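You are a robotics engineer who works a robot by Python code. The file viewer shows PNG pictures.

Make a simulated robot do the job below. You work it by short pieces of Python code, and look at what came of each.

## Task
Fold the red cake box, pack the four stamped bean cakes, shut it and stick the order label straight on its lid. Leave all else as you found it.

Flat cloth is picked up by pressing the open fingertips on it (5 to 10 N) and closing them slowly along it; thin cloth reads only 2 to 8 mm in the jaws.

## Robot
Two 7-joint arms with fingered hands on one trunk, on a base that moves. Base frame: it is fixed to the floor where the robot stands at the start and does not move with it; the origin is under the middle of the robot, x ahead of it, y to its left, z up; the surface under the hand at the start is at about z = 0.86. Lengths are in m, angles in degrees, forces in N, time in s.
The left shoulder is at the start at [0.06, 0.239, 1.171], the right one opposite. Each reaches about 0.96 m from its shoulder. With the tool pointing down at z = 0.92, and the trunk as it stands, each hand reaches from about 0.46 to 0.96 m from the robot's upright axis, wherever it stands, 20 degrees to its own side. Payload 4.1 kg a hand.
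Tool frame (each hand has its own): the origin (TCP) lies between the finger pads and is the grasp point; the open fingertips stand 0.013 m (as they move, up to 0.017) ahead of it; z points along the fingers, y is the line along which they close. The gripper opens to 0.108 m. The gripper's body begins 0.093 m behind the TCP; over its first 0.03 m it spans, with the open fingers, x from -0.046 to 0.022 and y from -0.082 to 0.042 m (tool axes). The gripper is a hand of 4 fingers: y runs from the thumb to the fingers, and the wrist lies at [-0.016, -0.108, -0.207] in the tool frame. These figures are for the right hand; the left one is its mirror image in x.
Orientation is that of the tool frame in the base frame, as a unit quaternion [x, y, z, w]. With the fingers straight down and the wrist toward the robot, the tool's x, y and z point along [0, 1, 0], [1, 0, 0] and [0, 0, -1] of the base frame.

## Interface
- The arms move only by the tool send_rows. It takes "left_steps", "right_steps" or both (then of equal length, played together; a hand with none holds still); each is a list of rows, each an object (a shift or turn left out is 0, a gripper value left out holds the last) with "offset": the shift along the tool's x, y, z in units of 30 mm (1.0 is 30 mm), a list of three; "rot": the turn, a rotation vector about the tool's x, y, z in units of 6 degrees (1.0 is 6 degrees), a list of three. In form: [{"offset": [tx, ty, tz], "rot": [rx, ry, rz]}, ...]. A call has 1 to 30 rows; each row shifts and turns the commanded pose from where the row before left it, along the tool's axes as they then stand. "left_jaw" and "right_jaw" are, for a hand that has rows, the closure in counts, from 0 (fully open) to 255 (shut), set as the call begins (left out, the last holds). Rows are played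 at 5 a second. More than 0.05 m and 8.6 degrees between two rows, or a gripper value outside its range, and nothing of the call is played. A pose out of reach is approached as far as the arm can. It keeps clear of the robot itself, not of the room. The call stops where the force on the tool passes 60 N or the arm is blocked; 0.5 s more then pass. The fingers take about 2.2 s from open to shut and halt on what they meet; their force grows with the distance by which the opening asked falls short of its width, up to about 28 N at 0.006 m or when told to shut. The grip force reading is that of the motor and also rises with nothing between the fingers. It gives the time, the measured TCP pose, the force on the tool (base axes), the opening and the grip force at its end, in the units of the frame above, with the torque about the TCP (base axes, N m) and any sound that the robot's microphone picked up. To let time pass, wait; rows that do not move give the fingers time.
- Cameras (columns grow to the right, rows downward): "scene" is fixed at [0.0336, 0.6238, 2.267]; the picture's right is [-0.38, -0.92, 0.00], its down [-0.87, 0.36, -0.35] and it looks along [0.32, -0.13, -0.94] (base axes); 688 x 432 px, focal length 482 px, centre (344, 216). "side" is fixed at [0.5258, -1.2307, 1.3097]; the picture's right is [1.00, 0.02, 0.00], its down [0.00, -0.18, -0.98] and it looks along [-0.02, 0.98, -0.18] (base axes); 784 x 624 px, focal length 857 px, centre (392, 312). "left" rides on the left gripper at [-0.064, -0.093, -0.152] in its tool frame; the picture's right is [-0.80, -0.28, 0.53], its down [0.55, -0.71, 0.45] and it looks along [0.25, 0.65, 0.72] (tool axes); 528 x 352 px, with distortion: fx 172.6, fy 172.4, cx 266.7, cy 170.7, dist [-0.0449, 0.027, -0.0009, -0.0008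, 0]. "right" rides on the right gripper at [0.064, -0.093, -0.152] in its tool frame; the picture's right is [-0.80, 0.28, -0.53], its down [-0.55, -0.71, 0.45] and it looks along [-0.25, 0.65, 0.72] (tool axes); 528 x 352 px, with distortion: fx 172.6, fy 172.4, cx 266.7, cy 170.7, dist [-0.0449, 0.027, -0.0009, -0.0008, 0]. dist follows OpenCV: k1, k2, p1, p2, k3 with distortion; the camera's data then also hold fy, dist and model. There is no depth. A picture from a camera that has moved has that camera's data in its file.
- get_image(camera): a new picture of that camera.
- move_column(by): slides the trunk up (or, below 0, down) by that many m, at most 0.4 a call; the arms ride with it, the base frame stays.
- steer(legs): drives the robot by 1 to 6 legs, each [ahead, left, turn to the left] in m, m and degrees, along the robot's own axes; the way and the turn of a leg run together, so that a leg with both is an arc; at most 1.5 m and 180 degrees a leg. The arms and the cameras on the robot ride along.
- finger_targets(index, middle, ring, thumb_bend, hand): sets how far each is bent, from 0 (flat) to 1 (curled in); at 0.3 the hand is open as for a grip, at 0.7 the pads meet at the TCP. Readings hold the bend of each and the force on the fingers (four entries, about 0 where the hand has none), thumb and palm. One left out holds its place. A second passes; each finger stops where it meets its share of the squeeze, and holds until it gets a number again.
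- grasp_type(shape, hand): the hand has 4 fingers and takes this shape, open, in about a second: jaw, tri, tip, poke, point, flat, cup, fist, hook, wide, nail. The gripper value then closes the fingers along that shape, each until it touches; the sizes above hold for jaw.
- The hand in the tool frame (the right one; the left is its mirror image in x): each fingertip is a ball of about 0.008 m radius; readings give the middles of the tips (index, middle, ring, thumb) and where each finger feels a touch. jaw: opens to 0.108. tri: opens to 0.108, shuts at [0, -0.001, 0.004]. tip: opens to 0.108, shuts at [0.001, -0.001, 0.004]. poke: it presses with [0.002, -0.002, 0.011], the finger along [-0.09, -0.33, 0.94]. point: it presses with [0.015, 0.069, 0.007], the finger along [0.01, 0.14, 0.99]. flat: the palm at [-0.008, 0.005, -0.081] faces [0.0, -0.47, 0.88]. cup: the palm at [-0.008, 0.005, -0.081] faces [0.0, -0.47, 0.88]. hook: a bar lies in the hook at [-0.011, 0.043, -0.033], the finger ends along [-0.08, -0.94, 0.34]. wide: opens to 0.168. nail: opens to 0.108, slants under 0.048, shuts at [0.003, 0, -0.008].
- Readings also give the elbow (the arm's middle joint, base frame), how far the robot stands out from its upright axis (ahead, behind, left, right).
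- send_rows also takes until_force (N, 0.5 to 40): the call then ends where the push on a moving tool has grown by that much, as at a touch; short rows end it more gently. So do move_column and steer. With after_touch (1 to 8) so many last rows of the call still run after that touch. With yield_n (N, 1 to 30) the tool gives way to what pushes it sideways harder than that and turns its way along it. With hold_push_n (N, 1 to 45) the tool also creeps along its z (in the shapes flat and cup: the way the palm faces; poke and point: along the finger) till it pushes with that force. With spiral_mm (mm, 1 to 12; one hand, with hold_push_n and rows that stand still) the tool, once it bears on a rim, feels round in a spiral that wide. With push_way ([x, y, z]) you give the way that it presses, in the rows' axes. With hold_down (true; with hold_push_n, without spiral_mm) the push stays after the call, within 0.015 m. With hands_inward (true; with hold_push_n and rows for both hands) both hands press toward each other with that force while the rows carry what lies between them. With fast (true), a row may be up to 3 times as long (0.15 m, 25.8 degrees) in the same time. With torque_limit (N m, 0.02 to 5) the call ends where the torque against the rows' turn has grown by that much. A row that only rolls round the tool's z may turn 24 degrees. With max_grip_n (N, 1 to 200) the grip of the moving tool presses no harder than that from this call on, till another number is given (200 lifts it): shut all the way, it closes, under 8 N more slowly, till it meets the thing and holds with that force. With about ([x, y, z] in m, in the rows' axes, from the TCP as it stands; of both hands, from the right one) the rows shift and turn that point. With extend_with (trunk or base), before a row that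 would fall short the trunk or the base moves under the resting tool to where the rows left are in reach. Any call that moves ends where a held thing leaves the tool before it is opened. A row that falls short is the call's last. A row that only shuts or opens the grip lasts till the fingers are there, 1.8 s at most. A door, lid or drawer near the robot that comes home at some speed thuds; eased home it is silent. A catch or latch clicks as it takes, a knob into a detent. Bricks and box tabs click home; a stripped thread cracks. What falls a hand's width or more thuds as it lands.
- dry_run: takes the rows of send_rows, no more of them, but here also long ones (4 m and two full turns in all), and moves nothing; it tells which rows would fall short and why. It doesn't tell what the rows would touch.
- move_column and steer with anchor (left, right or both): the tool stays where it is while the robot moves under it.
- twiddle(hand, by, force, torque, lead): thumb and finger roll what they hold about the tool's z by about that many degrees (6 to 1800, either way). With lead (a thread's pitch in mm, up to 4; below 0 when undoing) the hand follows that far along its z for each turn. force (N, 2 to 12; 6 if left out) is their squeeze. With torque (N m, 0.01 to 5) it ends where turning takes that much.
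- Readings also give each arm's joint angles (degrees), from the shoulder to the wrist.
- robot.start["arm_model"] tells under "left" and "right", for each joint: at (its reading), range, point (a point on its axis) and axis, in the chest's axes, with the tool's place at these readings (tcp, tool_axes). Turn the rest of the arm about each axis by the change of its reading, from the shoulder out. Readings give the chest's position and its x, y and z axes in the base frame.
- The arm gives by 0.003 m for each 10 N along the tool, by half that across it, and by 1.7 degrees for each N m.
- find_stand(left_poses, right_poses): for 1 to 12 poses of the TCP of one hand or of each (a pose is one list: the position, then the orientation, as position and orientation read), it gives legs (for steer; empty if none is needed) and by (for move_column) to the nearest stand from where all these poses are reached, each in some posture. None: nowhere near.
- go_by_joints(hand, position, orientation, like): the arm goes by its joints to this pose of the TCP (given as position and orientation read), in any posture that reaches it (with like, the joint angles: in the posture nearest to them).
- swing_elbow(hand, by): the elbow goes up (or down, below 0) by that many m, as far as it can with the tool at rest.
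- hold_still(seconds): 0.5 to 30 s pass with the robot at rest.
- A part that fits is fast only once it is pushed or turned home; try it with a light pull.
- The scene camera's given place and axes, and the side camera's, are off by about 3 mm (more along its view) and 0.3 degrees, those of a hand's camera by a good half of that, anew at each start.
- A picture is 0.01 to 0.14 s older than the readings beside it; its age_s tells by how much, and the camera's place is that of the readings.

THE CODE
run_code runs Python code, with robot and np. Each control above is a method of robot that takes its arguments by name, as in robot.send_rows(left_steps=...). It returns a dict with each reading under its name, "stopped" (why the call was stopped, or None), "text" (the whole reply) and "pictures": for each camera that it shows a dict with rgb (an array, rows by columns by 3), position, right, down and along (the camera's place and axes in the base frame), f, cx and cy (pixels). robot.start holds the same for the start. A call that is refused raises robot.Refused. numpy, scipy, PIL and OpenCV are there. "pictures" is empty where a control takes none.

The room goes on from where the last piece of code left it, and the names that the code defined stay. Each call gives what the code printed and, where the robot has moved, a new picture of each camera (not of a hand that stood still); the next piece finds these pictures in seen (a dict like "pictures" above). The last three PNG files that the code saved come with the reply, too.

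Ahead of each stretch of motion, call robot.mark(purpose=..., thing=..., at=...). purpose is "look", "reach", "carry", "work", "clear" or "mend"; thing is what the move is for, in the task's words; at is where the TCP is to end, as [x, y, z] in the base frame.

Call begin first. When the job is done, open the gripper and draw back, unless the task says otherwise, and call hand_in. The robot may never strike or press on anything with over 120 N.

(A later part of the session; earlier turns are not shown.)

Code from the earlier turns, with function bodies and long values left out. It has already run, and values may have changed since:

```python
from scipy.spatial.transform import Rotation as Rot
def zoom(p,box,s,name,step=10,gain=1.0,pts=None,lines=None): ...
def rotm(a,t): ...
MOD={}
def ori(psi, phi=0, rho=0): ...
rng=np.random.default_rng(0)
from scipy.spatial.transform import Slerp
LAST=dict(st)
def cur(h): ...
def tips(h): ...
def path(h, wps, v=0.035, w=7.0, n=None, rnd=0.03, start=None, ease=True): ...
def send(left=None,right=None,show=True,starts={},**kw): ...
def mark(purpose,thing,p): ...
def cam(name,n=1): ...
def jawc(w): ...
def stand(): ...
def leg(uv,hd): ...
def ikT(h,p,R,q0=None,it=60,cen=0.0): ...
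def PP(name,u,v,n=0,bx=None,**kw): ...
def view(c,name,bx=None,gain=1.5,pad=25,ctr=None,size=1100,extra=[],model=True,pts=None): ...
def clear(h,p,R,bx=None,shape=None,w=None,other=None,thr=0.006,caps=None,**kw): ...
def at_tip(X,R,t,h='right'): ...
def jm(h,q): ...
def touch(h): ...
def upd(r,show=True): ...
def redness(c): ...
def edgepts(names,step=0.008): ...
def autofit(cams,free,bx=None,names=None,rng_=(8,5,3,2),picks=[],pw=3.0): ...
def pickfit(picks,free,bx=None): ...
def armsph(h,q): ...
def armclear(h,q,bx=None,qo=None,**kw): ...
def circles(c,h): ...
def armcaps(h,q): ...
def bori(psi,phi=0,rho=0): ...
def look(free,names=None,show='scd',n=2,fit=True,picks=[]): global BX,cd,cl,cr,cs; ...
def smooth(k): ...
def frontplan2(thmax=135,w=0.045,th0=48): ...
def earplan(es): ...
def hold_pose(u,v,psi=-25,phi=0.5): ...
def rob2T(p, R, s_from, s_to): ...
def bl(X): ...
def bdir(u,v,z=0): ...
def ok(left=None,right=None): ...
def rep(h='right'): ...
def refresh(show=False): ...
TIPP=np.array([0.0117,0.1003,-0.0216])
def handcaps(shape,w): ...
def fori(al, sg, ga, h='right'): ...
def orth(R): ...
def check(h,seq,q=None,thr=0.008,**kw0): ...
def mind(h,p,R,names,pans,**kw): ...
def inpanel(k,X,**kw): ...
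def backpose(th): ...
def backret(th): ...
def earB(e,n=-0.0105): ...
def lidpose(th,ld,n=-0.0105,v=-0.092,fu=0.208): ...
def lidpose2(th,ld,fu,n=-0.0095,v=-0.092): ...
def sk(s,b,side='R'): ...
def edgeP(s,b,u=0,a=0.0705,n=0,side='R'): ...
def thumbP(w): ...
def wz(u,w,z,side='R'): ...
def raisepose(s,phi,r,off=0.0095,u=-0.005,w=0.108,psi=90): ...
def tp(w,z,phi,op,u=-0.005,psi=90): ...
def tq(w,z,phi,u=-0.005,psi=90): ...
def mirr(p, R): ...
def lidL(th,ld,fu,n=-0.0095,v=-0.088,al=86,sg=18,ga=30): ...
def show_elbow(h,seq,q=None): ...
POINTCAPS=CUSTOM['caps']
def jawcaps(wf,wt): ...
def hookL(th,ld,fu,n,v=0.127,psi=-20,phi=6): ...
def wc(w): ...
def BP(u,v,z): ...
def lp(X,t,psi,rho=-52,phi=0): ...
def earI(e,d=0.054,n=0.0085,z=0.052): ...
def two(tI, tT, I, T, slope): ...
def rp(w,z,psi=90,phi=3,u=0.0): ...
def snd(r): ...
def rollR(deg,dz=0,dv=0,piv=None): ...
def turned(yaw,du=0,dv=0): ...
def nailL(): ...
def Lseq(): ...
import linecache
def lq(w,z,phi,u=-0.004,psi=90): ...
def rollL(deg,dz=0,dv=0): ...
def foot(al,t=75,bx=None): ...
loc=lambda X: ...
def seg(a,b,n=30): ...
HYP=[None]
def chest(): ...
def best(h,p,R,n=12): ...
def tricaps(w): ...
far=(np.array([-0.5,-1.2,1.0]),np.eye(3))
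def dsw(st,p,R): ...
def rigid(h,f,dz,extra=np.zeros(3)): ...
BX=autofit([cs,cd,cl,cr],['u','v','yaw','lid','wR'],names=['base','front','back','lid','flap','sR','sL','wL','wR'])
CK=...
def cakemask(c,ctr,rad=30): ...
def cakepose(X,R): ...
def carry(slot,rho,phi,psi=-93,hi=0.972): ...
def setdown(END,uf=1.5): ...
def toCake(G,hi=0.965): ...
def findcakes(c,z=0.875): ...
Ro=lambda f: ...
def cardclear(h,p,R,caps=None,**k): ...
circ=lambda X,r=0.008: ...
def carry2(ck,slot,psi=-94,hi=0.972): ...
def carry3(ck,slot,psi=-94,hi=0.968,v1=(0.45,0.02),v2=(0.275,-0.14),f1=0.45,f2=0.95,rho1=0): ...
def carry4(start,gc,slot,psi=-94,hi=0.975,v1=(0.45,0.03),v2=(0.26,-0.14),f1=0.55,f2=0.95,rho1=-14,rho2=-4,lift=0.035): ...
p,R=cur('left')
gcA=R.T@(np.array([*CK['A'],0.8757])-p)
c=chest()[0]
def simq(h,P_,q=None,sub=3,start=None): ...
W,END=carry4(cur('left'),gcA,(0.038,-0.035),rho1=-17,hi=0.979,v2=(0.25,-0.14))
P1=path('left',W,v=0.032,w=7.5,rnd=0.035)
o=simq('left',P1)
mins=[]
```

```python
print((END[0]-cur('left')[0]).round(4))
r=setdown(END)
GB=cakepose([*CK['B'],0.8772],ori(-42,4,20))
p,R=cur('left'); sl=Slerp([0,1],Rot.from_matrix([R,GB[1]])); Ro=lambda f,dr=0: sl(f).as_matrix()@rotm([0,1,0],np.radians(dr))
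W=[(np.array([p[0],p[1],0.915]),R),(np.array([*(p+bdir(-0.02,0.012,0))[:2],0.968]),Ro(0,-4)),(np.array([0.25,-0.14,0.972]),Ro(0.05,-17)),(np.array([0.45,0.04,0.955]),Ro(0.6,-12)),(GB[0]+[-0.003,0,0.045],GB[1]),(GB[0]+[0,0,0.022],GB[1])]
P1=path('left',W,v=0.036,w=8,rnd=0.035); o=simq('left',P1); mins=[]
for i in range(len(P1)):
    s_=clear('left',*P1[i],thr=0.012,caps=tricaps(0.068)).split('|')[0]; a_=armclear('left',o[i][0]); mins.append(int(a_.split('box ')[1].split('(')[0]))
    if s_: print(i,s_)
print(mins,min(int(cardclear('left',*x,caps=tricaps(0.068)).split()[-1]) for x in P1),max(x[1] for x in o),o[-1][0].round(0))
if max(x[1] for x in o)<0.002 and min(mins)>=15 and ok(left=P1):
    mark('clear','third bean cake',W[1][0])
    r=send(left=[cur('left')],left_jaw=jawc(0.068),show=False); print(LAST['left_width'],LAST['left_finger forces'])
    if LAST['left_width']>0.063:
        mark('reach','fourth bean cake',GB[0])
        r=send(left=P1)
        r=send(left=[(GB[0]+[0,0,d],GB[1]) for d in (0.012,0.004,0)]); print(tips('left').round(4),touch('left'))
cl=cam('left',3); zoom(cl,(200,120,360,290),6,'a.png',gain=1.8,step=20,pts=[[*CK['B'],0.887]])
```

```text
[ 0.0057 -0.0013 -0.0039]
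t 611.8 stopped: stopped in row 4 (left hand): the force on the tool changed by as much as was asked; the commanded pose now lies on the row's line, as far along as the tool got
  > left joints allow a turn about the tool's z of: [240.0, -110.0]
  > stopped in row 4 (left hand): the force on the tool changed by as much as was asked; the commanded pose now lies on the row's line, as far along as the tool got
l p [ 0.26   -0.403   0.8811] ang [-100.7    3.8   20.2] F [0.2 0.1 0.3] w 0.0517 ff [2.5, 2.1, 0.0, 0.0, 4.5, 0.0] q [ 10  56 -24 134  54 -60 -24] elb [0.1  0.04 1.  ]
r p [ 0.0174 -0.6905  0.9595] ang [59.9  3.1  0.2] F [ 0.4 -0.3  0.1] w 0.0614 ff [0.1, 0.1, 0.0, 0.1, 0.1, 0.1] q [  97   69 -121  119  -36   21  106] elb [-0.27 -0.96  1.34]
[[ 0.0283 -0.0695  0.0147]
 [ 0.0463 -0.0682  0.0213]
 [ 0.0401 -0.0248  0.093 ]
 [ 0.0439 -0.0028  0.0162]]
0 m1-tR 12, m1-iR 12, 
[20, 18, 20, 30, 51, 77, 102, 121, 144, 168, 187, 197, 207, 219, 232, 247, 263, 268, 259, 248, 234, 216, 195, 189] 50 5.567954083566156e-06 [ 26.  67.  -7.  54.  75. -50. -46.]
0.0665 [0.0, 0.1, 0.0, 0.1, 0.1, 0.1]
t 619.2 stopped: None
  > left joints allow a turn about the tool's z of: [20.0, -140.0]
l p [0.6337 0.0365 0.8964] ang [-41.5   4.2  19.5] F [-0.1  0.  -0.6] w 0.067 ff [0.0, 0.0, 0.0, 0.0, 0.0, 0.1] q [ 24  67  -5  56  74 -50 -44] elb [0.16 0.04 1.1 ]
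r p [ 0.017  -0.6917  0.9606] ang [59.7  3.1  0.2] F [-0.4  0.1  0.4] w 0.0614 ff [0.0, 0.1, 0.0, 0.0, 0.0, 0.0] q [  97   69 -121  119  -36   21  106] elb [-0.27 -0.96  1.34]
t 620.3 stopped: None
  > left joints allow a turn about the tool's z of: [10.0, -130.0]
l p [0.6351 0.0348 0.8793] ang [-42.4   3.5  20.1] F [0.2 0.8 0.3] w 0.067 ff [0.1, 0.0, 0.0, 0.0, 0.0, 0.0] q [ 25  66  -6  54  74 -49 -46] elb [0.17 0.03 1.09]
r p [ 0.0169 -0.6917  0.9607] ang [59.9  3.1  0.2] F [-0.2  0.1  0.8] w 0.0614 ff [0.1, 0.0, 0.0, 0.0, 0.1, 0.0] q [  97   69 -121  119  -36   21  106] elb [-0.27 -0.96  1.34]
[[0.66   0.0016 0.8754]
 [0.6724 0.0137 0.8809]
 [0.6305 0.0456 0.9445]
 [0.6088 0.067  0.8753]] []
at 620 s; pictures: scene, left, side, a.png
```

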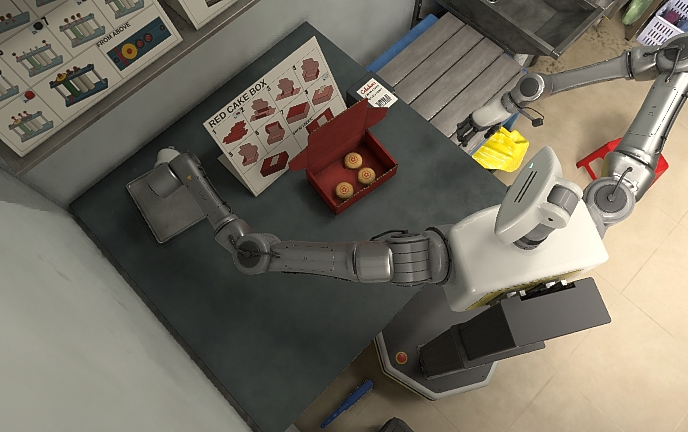

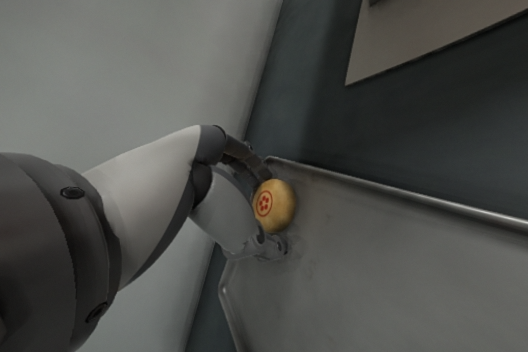

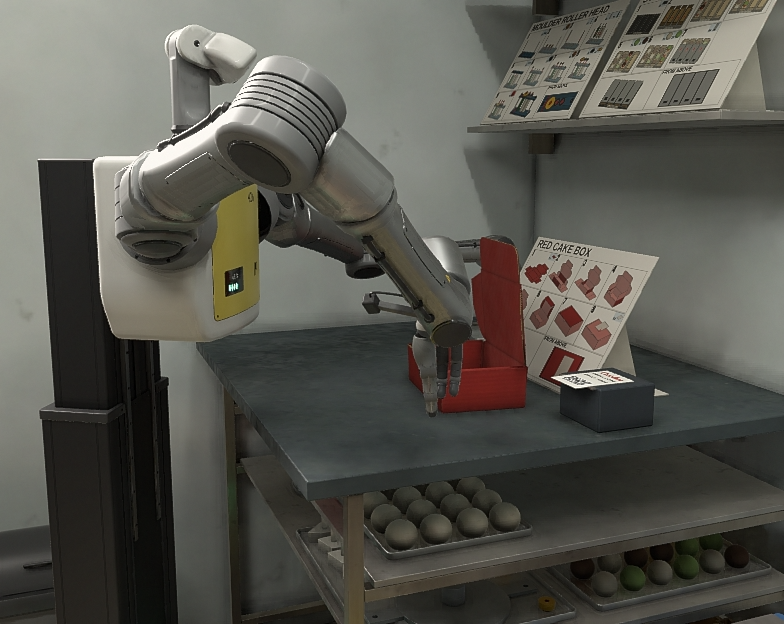

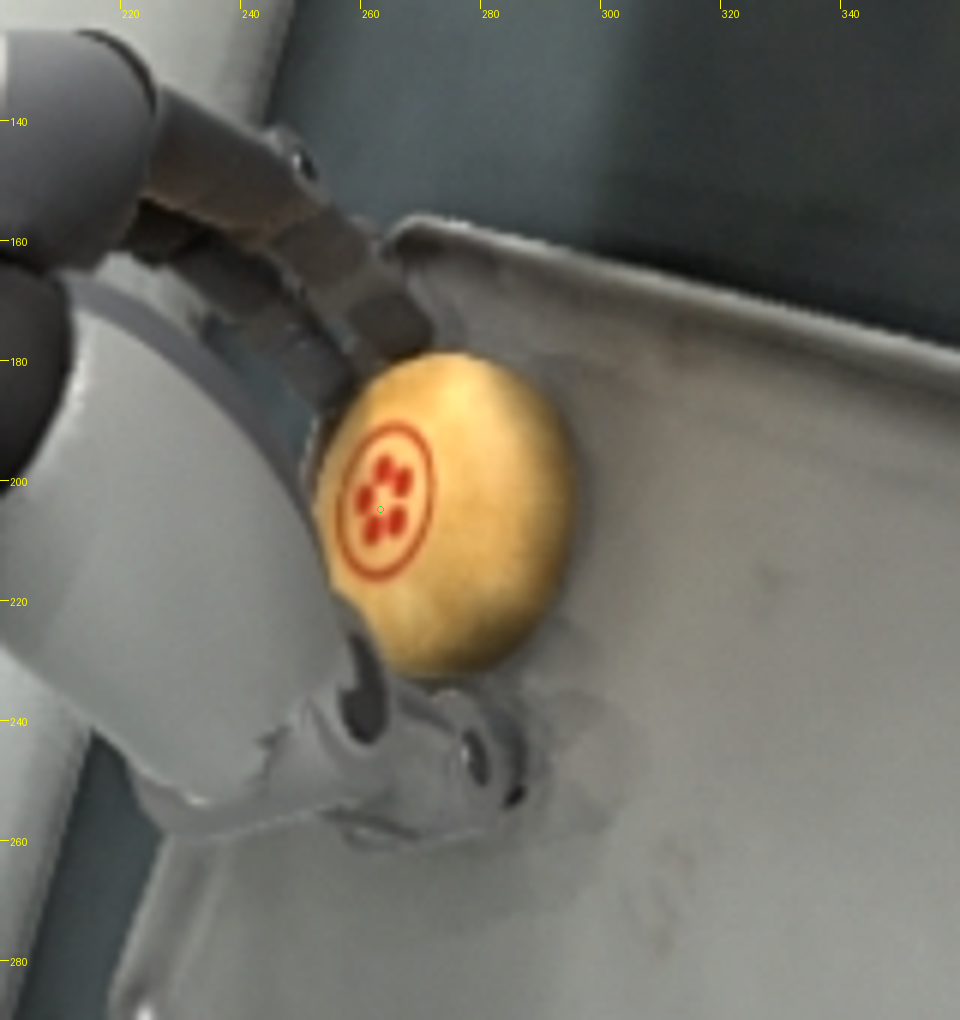

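```python
p,R=cur('left')
r=send(left=[(p+[0.0005,0,0.0005],R)],left_jaw=255,max_grip_n=5); print(touch('left'))
p,R=cur('left'); gcB=R.T@(np.array([*CK['B'],0.8757])-p)
W,END=carry4(cur('left'),gcB,(0.038,0.048),rho1=-17,hi=0.979,v1=(0.46,0.04),v2=(0.25,-0.13),f1=0.4,rho2=-6); W=W[:-1]
P1=path('left',W,v=0.032,w=7.5,rnd=0.035); o=simq('left',P1); mins=[]
for i in range(4,len(P1)):
    s_=clear('left',*P1[i],thr=0.012,caps=tricaps(0.055)).split('|')[0]; a_=armclear('left',o[i][0]); mins.append(int(a_.split('box ')[1].split('(')[0]))
    if s_: print(i,s_)
cc=min(int(cardclear('left',*x,caps=tricaps(0.06)).split()[-1]) for x in P1); print(mins,cc,max(x[1] for x in o),min(abs(x[0][5]) for x in o))
if 0.045<LAST['left_width']<0.06 and max(x[1] for x in o)<0.002 and min(mins)>=15 and cc>20 and ok(left=P1):
    mark('carry','fourth bean cake',END[0])
    r=send(left=P1); snd(r)
    if r['stopped'] is None and LAST['left_width']>0.04:
        r=send(left=[(END[0]+[0,0,d],END[1]) for d in (0.028,0.015,0.006)],show=False)
        r=setdown(END)
    cs,cl=cam('scene',2),cam('left',3); zoom(cl,(180,100,380,300),5,'a.png',gain=2.2,step=20)
```

```text
t 621.4 stopped: None
  > left joints allow a turn about the tool's z of: [20.0, -130.0]
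l p [0.6355 0.0352 0.8797] ang [-42.5   3.6  20. ] F [0.  0.1 0.2] w 0.0523 ff [1.7, 0.9, 0.0, 0.1, 2.8, 0.0] q [ 25  66  -6  54  74 -49 -46] elb [0.17 0.03 1.09]
r p [ 0.017  -0.6917  0.9606] ang [59.7  3.1  0.2] F [-0.2 -0.1  0.5] w 0.0614 ff [0.0, 0.1, 0.0, 0.0, 0.1, 0.1] q [  97   69 -121  119  -36   21  106] elb [-0.27 -0.96  1.34]
[array([0.6508, 0.0109, 0.874 ]), array([0.6605, 0.0228, 0.8785]), None, array([0.6171, 0.0568, 0.8764])]
[256, 272, 281, 274, 258, 243, 229, 218, 208, 201, 193, 178, 158, 136, 118, 101, 76, 58, 51, 43] 47 1.4055405324845892e-06 50.1770456202318
t 627.4 stopped: None
  > left joints allow a turn about the tool's z of: [200.0, -160.0]
l p [ 0.2707 -0.32    0.9188] ang [-100.5    3.6   20.1] F [ 0.6  0.6 -0.5] w 0.0507 ff [3.3, 1.4, 0.0, 0.1, 4.5, 0.1] q [ -1  70  -9 137  70 -53 -30] elb [0.08 0.11 1.08]
r p [ 0.0168 -0.6921  0.9606] ang [59.7  3.1  0.2] F [-1.4  0.8  0.2] w 0.0614 ff [0.0, 0.1, 0.0, 0.1, 0.0, 0.0] q [  97   69 -121  119  -36   21  106] elb [-0.27 -0.96  1.34]
[] None None
t 629.8 stopped: stopped in row 4 (left hand): the force on the tool changed by as much as was asked; the commanded pose now lies on the row's line, as far along as the tool got
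  > left joints allow a turn about the tool's z of: [230.0, -120.0]
  > stopped in row 4 (left hand): the force on the tool changed by as much as was asked; the commanded pose now lies on the row's line, as far along as the tool got
l p [ 0.2705 -0.3201  0.881 ] ang [-100.5    3.8   20. ] F [ 0.2 -0.9  0.3] w 0.0499 ff [3.2, 1.7, 0.1, 0.0, 4.4, 0.0] q [ -2  66 -13 135  66 -51 -33] elb [0.07 0.11 1.06]
r p [ 0.0168 -0.6911  0.9591] ang [59.7  3.1  0.2] F [-0.2 -0.3 -0.3] w 0.0614 ff [0.0, 0.0, 0.0, 0.0, 0.0, 0.0] q [  97   69 -121  119  -36   21  106] elb [-0.27 -0.96  1.34]
[[0.0272 0.0139 0.0138]
 [0.0456 0.0161 0.021 ]
 [0.0404 0.0575 0.093 ]
 [0.0431 0.0825 0.0154]]
at 630 s; pictures: scene, left, side, a.png
```

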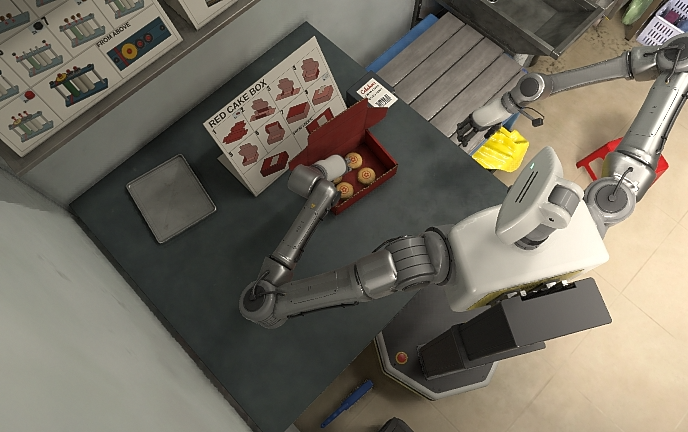

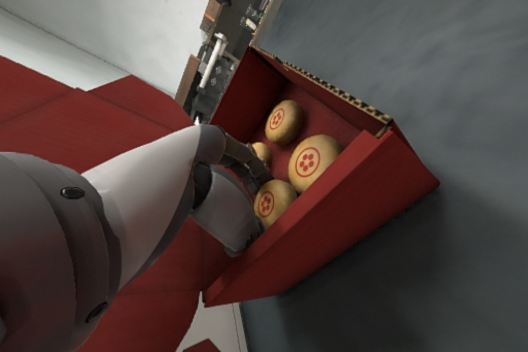

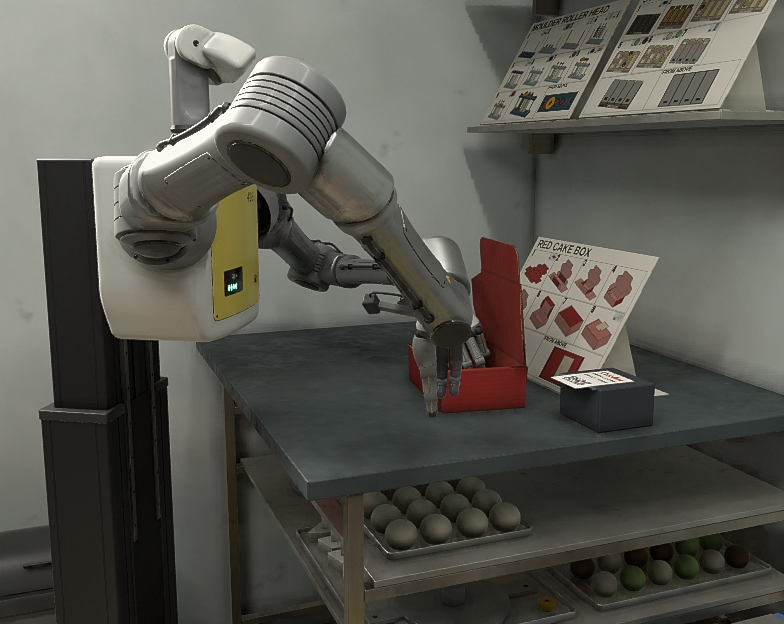

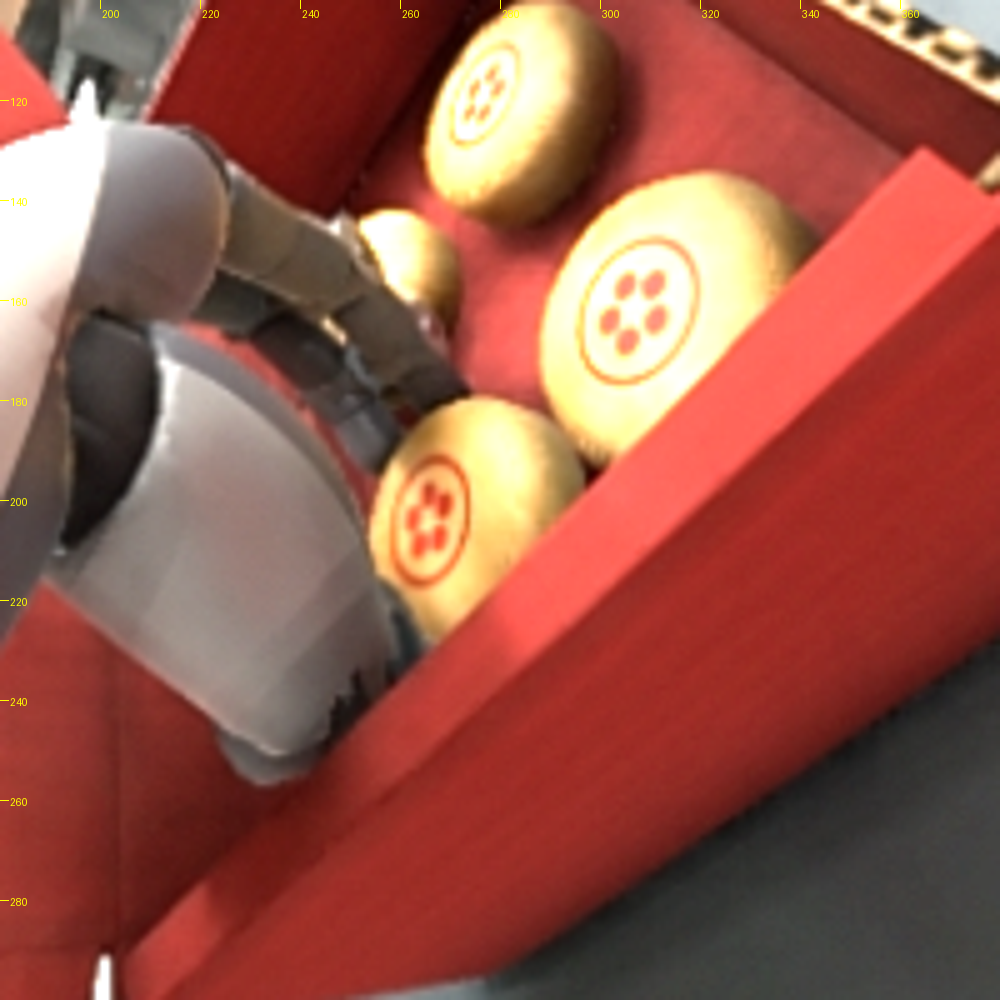

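```python
import re
ks=[k for k in linecache.cache if k.startswith('code')]
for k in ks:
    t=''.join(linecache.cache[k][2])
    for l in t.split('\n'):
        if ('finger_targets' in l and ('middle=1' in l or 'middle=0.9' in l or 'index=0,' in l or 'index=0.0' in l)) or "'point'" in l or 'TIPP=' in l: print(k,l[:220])
def wingpose(th,w,a,d,al,sg=18,ga=80,side='R'):
    kw=dict(lid=th+90-BX['back'],wR=w,wL=w)
    X=PP('wR',0.151+a,-(0.108+d),-0.0093,**kw); pr=at_tip(X,orth(fori(al,sg,ga)),TIPP)
    return (pr if side=='R' else mirr(*pr)),kw
R_=orth(fori(90,0,80)); print('finger',(R_@[0,0.727,0.687]).round(2),'pad',(R_@[0,-0.687,0.727]).round(2),'x',R_[:,0].round(2))
R_=orth(fori(90,0,-80)); print('finger',(R_@[0,0.727,0.687]).round(2),'pad',(R_@[0,-0.687,0.727]).round(2),'x',R_[:,0].round(2))
```

```text
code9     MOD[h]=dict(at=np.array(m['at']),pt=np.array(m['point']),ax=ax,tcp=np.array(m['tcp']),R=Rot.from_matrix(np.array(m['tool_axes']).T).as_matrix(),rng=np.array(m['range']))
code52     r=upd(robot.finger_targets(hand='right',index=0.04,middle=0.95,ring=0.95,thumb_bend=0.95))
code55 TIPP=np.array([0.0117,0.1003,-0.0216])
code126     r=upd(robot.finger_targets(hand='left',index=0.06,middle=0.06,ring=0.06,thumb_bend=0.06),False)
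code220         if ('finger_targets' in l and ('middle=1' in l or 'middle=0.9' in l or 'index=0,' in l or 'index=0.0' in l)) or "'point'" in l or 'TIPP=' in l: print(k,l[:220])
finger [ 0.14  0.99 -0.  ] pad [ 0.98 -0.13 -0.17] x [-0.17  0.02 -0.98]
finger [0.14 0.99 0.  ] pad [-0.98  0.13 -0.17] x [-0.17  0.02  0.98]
at 630 s; pictures: none, as the robot has not moved
```

```python
def wingpose(th,w,a,d,al,sg=18,ga=-75,side='R',n=-0.0093):
    kw=dict(lid=th+90-BX['back'],wR=w,wL=w)
    X=PP('wR',0.151+a,-(0.108+d),n,**kw); pr=at_tip(X,orth(fori(al,sg,ga)),TIPP)
    return (pr if side=='R' else mirr(*pr)),kw
WS=[(6,0,0.105,0.049,93),(10,25,0.105,0.048,90),(12,50,0.105,0.046,82),(14,75,0.105,0.043,70),(15,98,0.105,0.040,58),(30,98,0.105,0.040,58),(52,98,0.105,0.040,58)]
HYP[0]=(-0.365,-0.35,-8,1.22)
def allp(h,p,R,n=14):
    out=[]
    for i in range(n):
        lo,hi=MOD[h]['rng'].T; q0=lo+(hi-lo)*rng.uniform(0.2,0.8,7)
        q,e,pts=ikT(h,p,R,q0,it=50,cen=0.3)
        if e<1e-3 and not any(np.abs(q-o[0]).max()<25 for o in out): out.append((q,pts))
    return out
for h,side in (('right','R'),('left','L')):
    (p,R),kw=wingpose(*WS[0],side=side); print(h,'tip',(p+R@(TIPP*([-1,1,1] if h=='left' else 1))).round(3),'wrist',(p+R@(np.array([-0.016,-0.108,-0.207])*([-1,1,1] if h=='left' else 1))).round(3))
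    for q,pts in allp(h,p,R): print('   ',q.round(0),pts[3].round(2),jm(h,q))
    for s in WS:
        (p,R),kw=wingpose(*s,side=side); print(s,clear(h,p,R,caps=POINTCAPS,thr=0.015,other=far,**kw).split('|')[0],cardclear(h,p,R,caps=POINTCAPS))
HYP[0]=None
```

```text
right tip [ 0.287 -0.529  1.041] wrist [ 0.264 -0.802  1.1  ]
    [ 46.  41. -20.  80. 121. -89.  12.] [-0.07 -0.84  1.05] j6:26
    [  98.   46. -131.   63. -152.  -77.  -44.] [ 0.01 -0.79  1.32] j5:12
    [  77.   57. -106.   71.    4.   70.  138.] [-0.04 -0.87  1.23] j7:34
(6, 0, 0.105, 0.049, 93) i2-wR 0, i3-wR 0,  card i3 172
(10, 25, 0.105, 0.048, 90) i2-wR 6, i3-wR 0,  card i3 194
(12, 50, 0.105, 0.046, 82) i2-wR 10, i3-wR 0,  card i3 208
(14, 75, 0.105, 0.043, 70) i2-wR 12, i3-wR 0,  card i3 215
(15, 98, 0.105, 0.04, 58) i2-wR 13, i3-wR 0,  card i3 215
(30, 98, 0.105, 0.04, 58) i2-wR 13, i3-wR 0,  card i3 224
(52, 98, 0.105, 0.04, 58) i2-wR 12, i3-wR 0,  card i3 223
left tip [ 0.33  -0.218  1.041] wrist [0.38  0.051 1.1  ]
    [  47.   51.  -21.   65.  129. -101.   -1.] [0.04 0.09 1.1 ] j6:14
    [  69.   62. -100.   54.   -2.   90.  136.] [0.06 0.1  1.2 ] j6:25
    [  91.   53. -130.   48. -157.  -95.  -44.] [0.1  0.02 1.29] j5:7
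(6, 0, 0.105, 0.049, 93) i2-wL 0, i3-wL 0,  card palm 92
(10, 25, 0.105, 0.048, 90) i2-wL 6, i3-wL 0,  card palm 119
(12, 50, 0.105, 0.046, 82) i2-wL 10, i3-wL 0,  card palm 149
(14, 75, 0.105, 0.043, 70) i2-wL 12, i3-wL 0,  card palm 180
(15, 98, 0.105, 0.04, 58) i2-wL 13, i3-wL 0,  card i3 189
(30, 98, 0.105, 0.04, 58) i2-wL 13, i3-wL 0,  card i3 198
(52, 98, 0.105, 0.04, 58) i2-wL 12, i3-wL 0,  card i3 196
at 630 s; pictures: none, as the robot has not moved
```

```python
S3=(np.array([-0.365,-0.35]),-8.0)
def ride(h): return rob2T(*cur(h),S3,stand())
pr3=ride('right'); print(pr3[0])
HYP[0]=(-0.361,-0.35,-8,1.22)
def flappose(th,f,d=0.045,phi=20,w=0.108,v=-0.0,n=-0.0093,psi=0):
    kw=dict(lid=th+90-BX['back'],flap=f,wL=90,wR=90)
    return at_tip(PP('flap',0.30+d,v,n,**kw),bori(psi,phi),thumbP(w)),kw
pre=wingpose(6,0,0.105,0.09,93,n=-0.025)[0]
SEQ=[('pre',pre)]+[(s,wingpose(*s)[0]) for s in WS]+[('off',wingpose(52,98,0.12,0.0,50,n=-0.06,ga=-50)[0])]+[(('flap',f),flappose(th,f)[0]) for th,f in [(50,-20),(50,50),(50,105),(72,100)]]
SEQ+=[('press',(BP(-0.08,0,0.085),bori(0,10))),('lab0',(np.array([0.22,-0.60,0.97]),ori(0,50))),('lab',(np.array([0.305,-0.603,0.934]),ori(0,50))),('lab2',(np.array([0.22,-0.5,0.98]),ori(0,50))),('place',(BP(-0.05,-0.02,0.095),bori(0,42)))]
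for name,q0,st in [('present',LAST['right_joint angles'],pr3),('natural',[46,41,-20,80,121,-89,12],pre)]:
    q=np.array(q0,float); prev=st; print(name)
    for lab,x in SEQ:
        o=simq('right',path('right',[x],start=prev,n=6,ease=False),q=q,start=prev,sub=2); q,e,pts=o[-1]; prev=x
        print('  ',lab,q.round(0),'e %.3f'%max(a[1] for a in o),jm('right',q),pts[3].round(2),'min|q6| %.0f'%min(abs(a[0][5]) for a in o))
HYP[0]=None
```

```text
[ 0.0725 -0.5338  0.9591]
present
   pre [  82.   56. -119.   66.   13.   77.  131.] e 0.000 j3:28 [-0.03 -0.86  1.25] min|q6| 32
   (6, 0, 0.105, 0.049, 93) [  83.   57. -118.   74.   13.   70.  131.] e 0.000 j3:29 [-0.03 -0.86  1.26] min|q6| 70
   (10, 25, 0.105, 0.048, 90) [  83.   62. -117.   85.   13.   61.  130.] e 0.000 j3:30 [-0.06 -0.89  1.26] min|q6| 61
   (12, 50, 0.105, 0.046, 82) [  80.   68. -114.  100.   16.   44.  128.] e 0.000 j3:33 [-0.09 -0.91  1.27] min|q6| 44
   (14, 75, 0.105, 0.043, 70) [  71.   73. -102.  117.   24.   21.  121.] e 0.000 j4:27 [-0.13 -0.94  1.24] min|q6| 21
   (15, 98, 0.105, 0.04, 58) [ 48.  69. -75. 128.  26.  -6. 117.] e 0.000 j4:16 [-0.16 -0.94  1.15] min|q6| 2
   (30, 98, 0.105, 0.04, 58) [ 41.  68. -72. 130.  22.  -7. 116.] e 0.000 j4:14 [-0.18 -0.94  1.12] min|q6| 6
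   (52, 98, 0.105, 0.04, 58) [ 34.  66. -70. 129.  18.  -7. 114.] e 0.000 j4:15 [-0.2  -0.94  1.09] min|q6| 7
   off [ 32.  74. -67. 131.   7. -11. 106.] e 0.000 j4:13 [-0.23 -0.96  1.13] min|q6| 8
   ('flap', -20) [  89.   28.  -81.  121.   34. -101.  107.] e 0.000 j6:14 [ 0.07 -0.69  1.25] min|q6| 30
   ('flap', 50) [  85.   26.  -85.  124.   30. -105.  112.] e 0.000 j6:10 [ 0.07 -0.69  1.22] min|q6| 102
   ('flap', 105) [  83.   26.  -89.  120.   25. -101.  112.] e 0.000 j6:14 [ 0.06 -0.69  1.2 ] min|q6| 101
   ('flap', 100) [  79.   24.  -94.  119.   19. -100.  116.] e 0.000 j6:15 [ 0.06 -0.68  1.17] min|q6| 100
   press [  76.   23.  -91.  127.   28. -105.  117.] e 0.000 j6:10 [ 0.06 -0.68  1.15] min|q6| 101
   lab0 [  69.   60. -114.  122.  -38.  -82.  129.] e 0.000 j4:22 [-0.07 -0.9   1.19] min|q6| 82
   lab [  70.   53. -112.  105.  -36.  -72.  135.] e 0.000 j3:35 [-0.04 -0.87  1.17] min|q6| 72
   lab2 [  70.   45. -110.  123.  -30.  -93.  121.] e 0.000 j4:21 [-0.01 -0.83  1.16] min|q6| 75
   place [  67.   21. -103.  120.  -15. -115.  113.] e 0.000 j6:0 [ 0.03 -0.69  1.08] min|q6| 97
natural
   pre [ 47.  43. -19.  73. 122. -94.   8.] e 0.000 j6:21 [-0.07 -0.85  1.07] min|q6| 94
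   (6, 0, 0.105, 0.049, 93) [ 45.  42. -20.  81. 121. -88.  12.] e 0.000 j6:27 [-0.07 -0.84  1.05] min|q6| 88
   (10, 25, 0.105, 0.048, 90) [ 39.  44. -19.  92. 120. -82.  17.] e 0.000 j6:33 [-0.11 -0.86  1.03] min|q6| 82
   (12, 50, 0.105, 0.046, 82) [ 31.  47. -19. 107. 115. -69.  26.] e 0.000 j4:37 [-0.15 -0.88  1.02] min|q6| 69
   (14, 75, 0.105, 0.043, 70) [ 24.  49. -21. 122.  98. -53.  43.] e 0.000 j4:22 [-0.19 -0.89  1.  ] min|q6| 53
   (15, 98, 0.105, 0.04, 58) [ 20.  45. -26. 133.  69. -47.  66.] e 0.000 j4:11 [-0.21 -0.87  0.97] min|q6| 47
   (30, 98, 0.105, 0.04, 58) [ 16.  45. -27. 135.  67. -46.  65.] e 0.000 j4:9 [-0.24 -0.87  0.96] min|q6| 46
   (52, 98, 0.105, 0.04, 58) [ 11.  44. -29. 134.  65. -43.  61.] e 0.000 j4:10 [-0.27 -0.86  0.94] min|q6| 43
   off [  9.  52. -26. 138.  57. -42.  50.] e 0.000 j4:6 [-0.29 -0.9   0.98] min|q6| 42
   ('flap', -20) [  65.   13.  -58.  115.   10. -114.   77.] e 0.000 j6:1 [ 0.04 -0.64  1.08] min|q6| 58
   ('flap', 50) [  64.   16.  -66.  120.   10. -115.   86.] e 0.000 j6:0 [ 0.04 -0.65  1.07] min|q6| 114
   ('flap', 105) [  62.   17.  -69.  116.    7. -109.   87.] e 0.000 j6:6 [ 0.03 -0.67  1.06] min|q6| 109
   ('flap', 100) [  57.   17.  -75.  115.    2. -106.   90.] e 0.000 j6:9 [ 0.01 -0.67  1.03] min|q6| 106
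   press [  53.   15.  -73.  123.    8. -115.   90.] e 0.000 j6:0 [-0.01 -0.66  1.01] min|q6| 108
   lab0 [ 41.  59. -79. 122. -42. -68. 108.] e 0.000 j4:22 [-0.15 -0.91  1.08] min|q6| 68
   lab [ 45.  52. -78. 103. -42. -58. 114.] e 0.000 j4:41 [-0.11 -0.88  1.06] min|q6| 58
   lab2 [ 45.  43. -81. 122. -39. -80.  97.] e 0.000 j4:22 [-0.09 -0.84  1.03] min|q6| 62
   place [  45.   18.  -83.  116.  -34. -104.   87.] e 0.000 j6:11 [-0.05 -0.69  0.96] min|q6| 85
at 630 s; pictures: none, as the robot has not moved
```

```python
S3=(np.array([-0.385,-0.35]),-8.0)
preL=wingpose(6,0,0.105,0.10,88,n=-0.028,side='L',sg=24)[0]
p,R=cur('left'); sl=Slerp([0,1],Rot.from_matrix([R,preL[1]])); print(np.degrees(Rot.from_matrix(R.T@preL[1]).magnitude()),preL[0])
EX=(np.array([0.225,-0.10,1.01]),sl(0.4).as_matrix())
W=[(np.array([p[0],p[1],0.915]),R),(np.array([*(p+bdir(-0.02,0.004,0))[:2],0.968]),R@rotm([0,1,0],np.radians(-6))),(np.array([0.235,-0.20,0.995]),sl(0.12).as_matrix()@rotm([0,1,0],np.radians(-10))),EX]
P1=path('left',W,v=0.03,w=8,rnd=0.03); o=simq('left',P1)
for i,x in enumerate(P1): print(i,o[i][0].round(0),'%.3f'%o[i][1],clear('left',*x,thr=0.02,caps=tricaps(0.068)).split('|')[0],armclear('left',o[i][0]))
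c=chest()[0]; q=o[-1][0]
for f in (0.25,0.5,0.75,1):
    HYP[0]=(c[0]+f*(-0.381-c[0]),-0.35,-30.8+f*22.8,c[2]); q,e,pts=ikT('left',*EX,q); print(f,q.round(0),pts[3].round(2),round(e,4))
HYP[0]=None; print(leg(*S3))
```

```text
95.62504775785352 [ 0.2837 -0.0957  1.0364]
0 [ -1.  68. -12. 135.  68. -52. -33.] 0.000 r1-lid 19, t1-eBL 15, t2-eBL 15, t3-eBL 17, t1-sL 18, t2-sL 18, t1-tL 11, t2-tL 13, t1-iL 11, t2-iL 11, t3-iL 13,  arm: table 136 box 31(wL) other 352 wall 173
1 [ -0.  71.  -9. 137.  72. -53. -31.] 0.000 r1-lid 19, t2-eBL 14, t3-eBL 16, t2-sL 18, t3-sL 20, t2-tL 11, t3-tL 13, t2-iL 11, t3-iL 13,  arm: table 156 box 45(wL) other 352 wall 169
2 [  0.  74.  -6. 138.  79. -55. -29.] 0.000 t3-eBL 17, t3-sL 20, t3-tL 13, t3-iL 13,  arm: table 180 box 51(flap) other 352 wall 164
3 [ -1.  77.  -1. 138.  86. -56. -29.] 0.000  arm: table 203 box 63(flap) other 352 wall 155
4 [ -7.  80.   7. 137.  94. -56. -32.] 0.000  arm: table 220 box 85(flap) other 352 wall 142
5 [-14.  80.  15. 135. 102. -58. -35.] 0.000  arm: table 228 box 109(wL) other 352 wall 130
6 [-19.  79.  22. 133. 108. -62. -38.] 0.000  arm: table 228 box 127(wL) other 352 wall 121
7 [-23.  78.  29. 130. 113. -67. -40.] 0.000  arm: table 226 box 147(wL) other 352 wall 114
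8 [-27.  76.  34. 127. 117. -70. -39.] 0.000  arm: table 221 box 171(wL) other 352 wall 107
9 [-31.  74.  39. 124. 120. -74. -39.] 0.000  arm: table 218 box 196(wL) other 352 wall 101
10 [-34.  72.  43. 121. 122. -77. -38.] 0.000  arm: table 216 box 224(wL) other 352 wall 97
11 [-35.  72.  45. 119. 124. -79. -37.] 0.000  arm: table 216 box 237(wL) other 352 wall 95
0.25 [-20.  81.  27. 115. 126. -74. -39.] [-0.04  0.2   1.17] 0.0
0.5 [  4.  84.   4. 110. 126. -73. -40.] [-0.04  0.2   1.18] 0.0
0.75 [ 24.  76. -11. 105. 121. -78. -37.] [-0.04  0.19  1.15] 0.0
1 [ 38.  66. -20.  98. 116. -83. -37.] [-0.04  0.17  1.13] 0.0
[-0.06694326143961007, -0.021542836360908604, 22.83]
at 630 s; pictures: none, as the robot has not moved
```

```python
if ok(left=P1):
    mark('clear','fourth bean cake',EX[0])
    r=send(left=[cur('left')],left_jaw=jawc(0.066),show=False); print(LAST['left_width'],LAST['left_finger forces'])
    if LAST['left_width']>0.062:
        r=send(left=P1); snd(r)
        mark('reach','wings of the lid',preL[0])
        r=upd(robot.steer(legs=[leg(*S3)],anchor='left')); print(stand())
cs,cd,cl,cr=cam('scene',4),cam('side',3),cam('left',3),cam('right',3)
BX=autofit([cs,cd,cl,cr],['u','v','yaw','lid','wR','wL'],names=['base','front','back','lid','flap','sR','sL','wL','wR'])
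view(cs,'a.png'); view(cd,'c.png')
```

```text
0.0675 [0.0, 0.0, 0.1, 0.1, 0.6, 0.1]
t 634.1 stopped: None
  > left joints allow a turn about the tool's z of: [160.0, -70.0]
l p [ 0.2236 -0.1011  1.01  ] ang [-82.7   8.3 -14.2] F [ 0.6 -0.3  0.3] w 0.0682 ff [0.0, 0.1, 0.0, 0.0, 0.1, 0.0] q [-35  71  46 120 123 -79 -36] elb [-0.04  0.19  1.14]
r p [ 0.017  -0.6909  0.9592] ang [59.7  3.1  0.2] F [-0.9 -0.1 -0.4] w 0.0614 ff [0.0, 0.0, 0.0, 0.0, 0.0, 0.1] q [  97   69 -121  119  -36   21  106] elb [-0.27 -0.96  1.34]
[] None None
t 638.0 stopped: None
l p [ 0.225  -0.1034  1.0106] ang [-83.1   8.  -14.1] F [ 0.9  0.5 -1. ] w 0.0682 ff [0.0, 0.0, 0.1, 0.1, 0.0, 0.0] q [ 36  65 -16 100 114 -85 -35] elb [-0.04  0.17  1.12]
r p [ 0.0499 -0.5383  0.9604] ang [82.   3.1  0.1] F [ 0.6 -0.   0.2] w 0.0614 ff [0.0, 0.1, 0.0, 0.1, 0.0, 0.0] q [  96   69 -122  119  -37   21  106] elb [-0.11 -0.9   1.34]
(array([-0.3884, -0.3519]), np.float64(-8.33))
{'u': 0.2282, 'v': -0.3616, 'yaw': -7.9, 'lid': 11.9, 'wR': 25.1, 'wL': 1.7} n 655 med 0.44
a.png box (263, 72, 422, 241) scale 6.5
c.png box (383, 210, 553, 437) scale 5.0
at 638 s; pictures: scene, right, left, side, a.png, c.png
```

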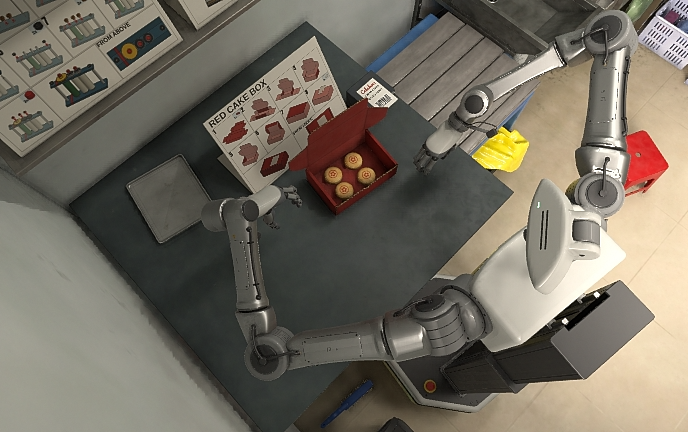

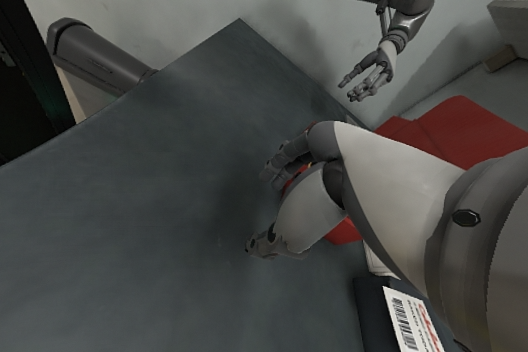

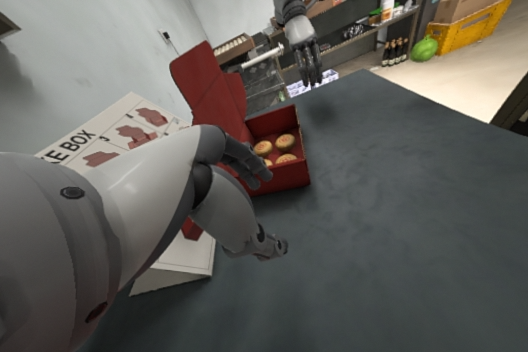

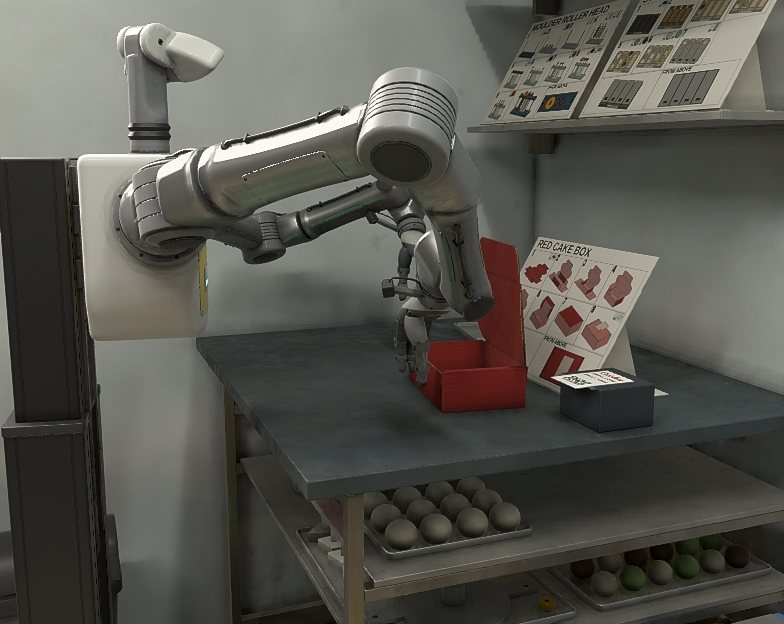

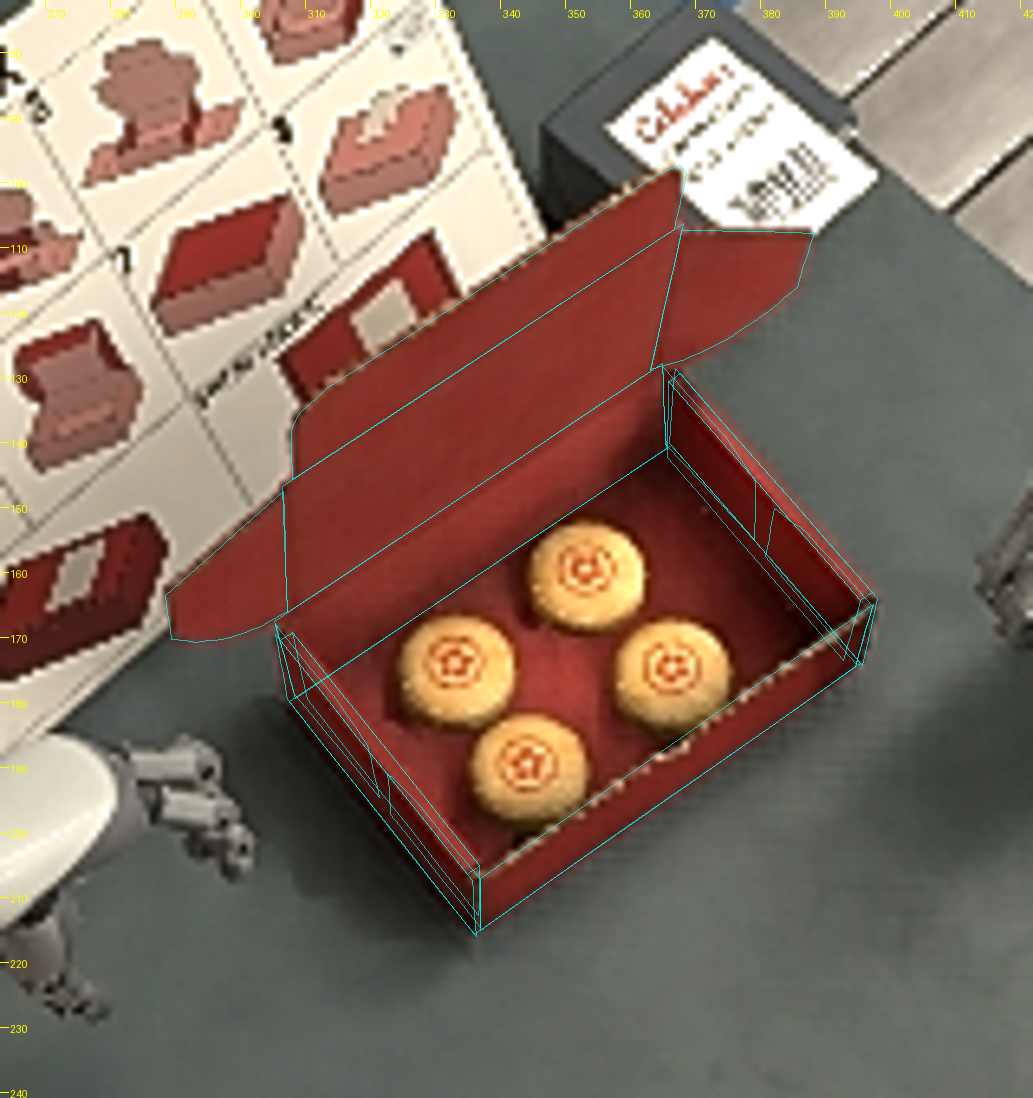

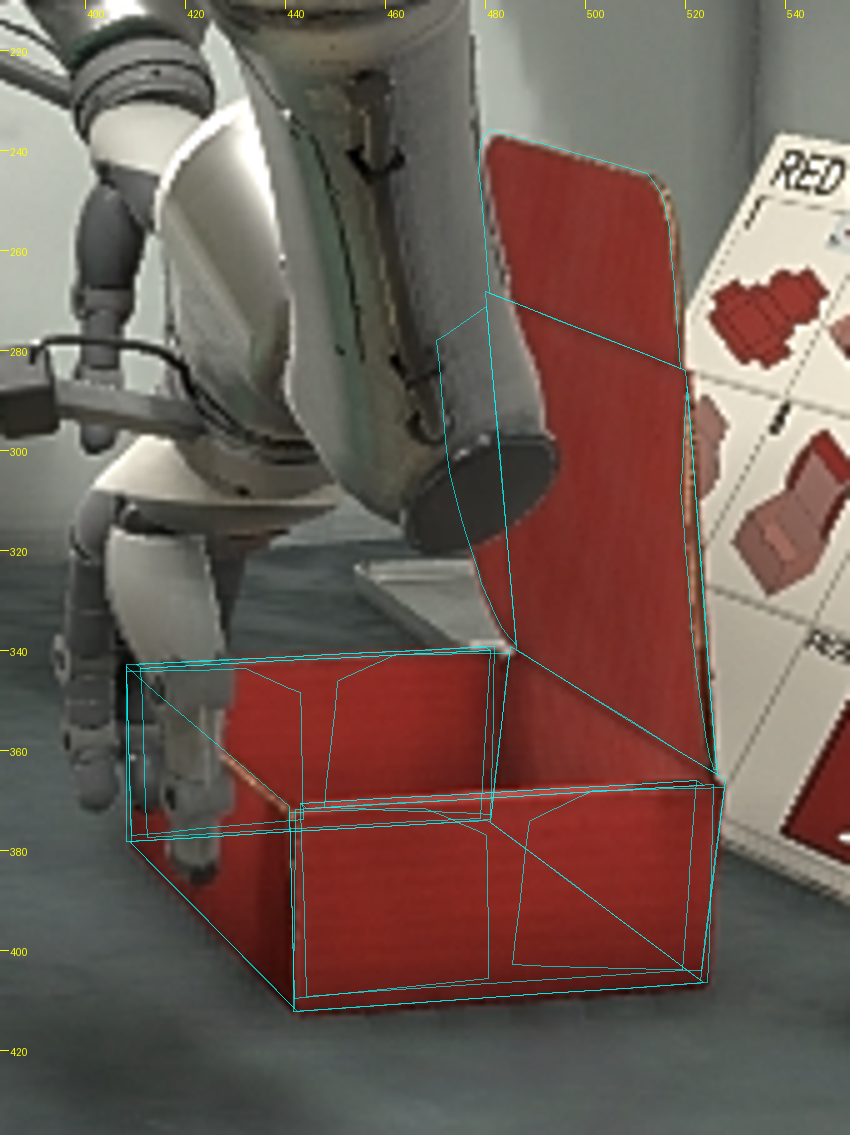

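```python
BX.update(wL=1,wR=25); th0=BX['back']+BX['lid']-90; print(th0)
A_=0.104
def wp(side,th,w,d,al,sg=22,ga=-75,n=-0.0093,a=None): return wingpose(th,w,A_ if a is None else a,d,al,sg=sg,ga=ga,side=side,n=n)[0]
L0=wp('L',th0,1,0.105,86,n=-0.012); L1=wp('L',th0,1,0.075,89,n=-0.018); L2=wp('L',th0,1,0.050,90,n=-0.0135)
R0_=wp('R',th0,25,0.115,80,n=-0.02); R1=wp('R',th0,25,0.075,85,n=-0.02); R2_=wp('R',th0,25,0.049,87,n=-0.0135)
pr,Rr=cur('right'); Rm=(np.array([0.12,-0.62,1.01]),Slerp([0,1],Rot.from_matrix([Rr,R0_[1]]))(0.5).as_matrix())
PR=path('right',[Rm,R0_,R1,R2_],v=0.025,w=7.5,rnd=0.03); PL=path('left',[L0,L1,L2],v=0.02,w=7.5,rnd=0.02,n=len(PR)); print(len(PR))
for h,P_ in (('left',PL),('right',PR)):
    o=simq(h,P_)
    for i in range(0,len(P_)):
        s_=clear(h,*P_[i],thr=0.02,caps=POINTCAPS,other=far).split('|')[0]
        if s_ or i%4==0: print(h,i,o[i][0].round(0),'%.3f'%o[i][1],s_,cardclear(h,*P_[i],caps=POINTCAPS),armclear(h,o[i][0]))
print(ok(left=PL,right=PR))
```

```text
6.378079932057219
15
left 0 [ 37.  64. -17.  97. 115. -86. -34.] 0.000  card r1 184 arm: table 189 box 233(wL) other 350 wall 117
left 4 [ 42.  61. -20.  83. 121. -92. -22.] 0.000  card palm 145 arm: table 192 box 240(wL) other 350 wall 138
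left 6 [ 44.  60. -21.  76. 124. -94. -15.] 0.000 i3-wL 19,  card palm 128 arm: table 193 box 247(wL) other 350 wall 147
left 7 [ 45.  59. -22.  72. 126. -95. -12.] 0.000 i3-wL 18,  card palm 122 arm: table 193 box 251(wL) other 350 wall 152
left 8 [ 46.  59. -22.  69. 127. -96.  -9.] 0.000  card palm 116 arm: table 193 box 254(wL) other 350 wall 156
left 12 [ 49.  55. -25.  62. 129. -99.  -2.] 0.000 i2-wL 20, i3-wL 10,  card palm 94 arm: table 192 box 235(wL) other 349 wall 182
left 13 [ 49.  54. -25.  64. 129. -97.  -0.] 0.000 i2-wL 8, i3-wL 6,  card palm 95 arm: table 189 box 221(wL) other 349 wall 185
left 14 [ 49.  54. -25.  66. 129. -97.   0.] 0.000 i2-wL 4, i3-wL 4,  card palm 96 arm: table 187 box 214(wL) other 349 wall 185
right 0 [  95.   70. -120.  117.  -33.   24.  105.] 0.000  card r1 320 arm: table 211 box 211(wR) other 351 wall 884
right 4 [  89.   72. -116.  101.  -13.   44.  109.] 0.000  card r1 285 arm: table 206 box 233(wR) other 351 wall 884
right 8 [  86.   71. -117.   93.    2.   52.  122.] 0.000  card i3 243 arm: table 180 box 264(wR) other 352 wall 885
right 12 [  85.   66. -118.   87.   12.   56.  133.] 0.000  card i3 203 arm: table 156 box 255(wR) other 352 wall 885
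right 13 [  85.   62. -118.   84.   12.   58.  134.] 0.000 i2-wR 15, i3-wR 7,  card i3 190 arm: table 157 box 232(wR) other 352 wall 885
right 14 [  86.   61. -118.   83.   12.   58.  135.] 0.000 i2-wR 10, i3-wR 4,  card i3 186 arm: table 157 box 220(wR) other 352 wall 885
True
at 638 s; pictures: scene, side
```

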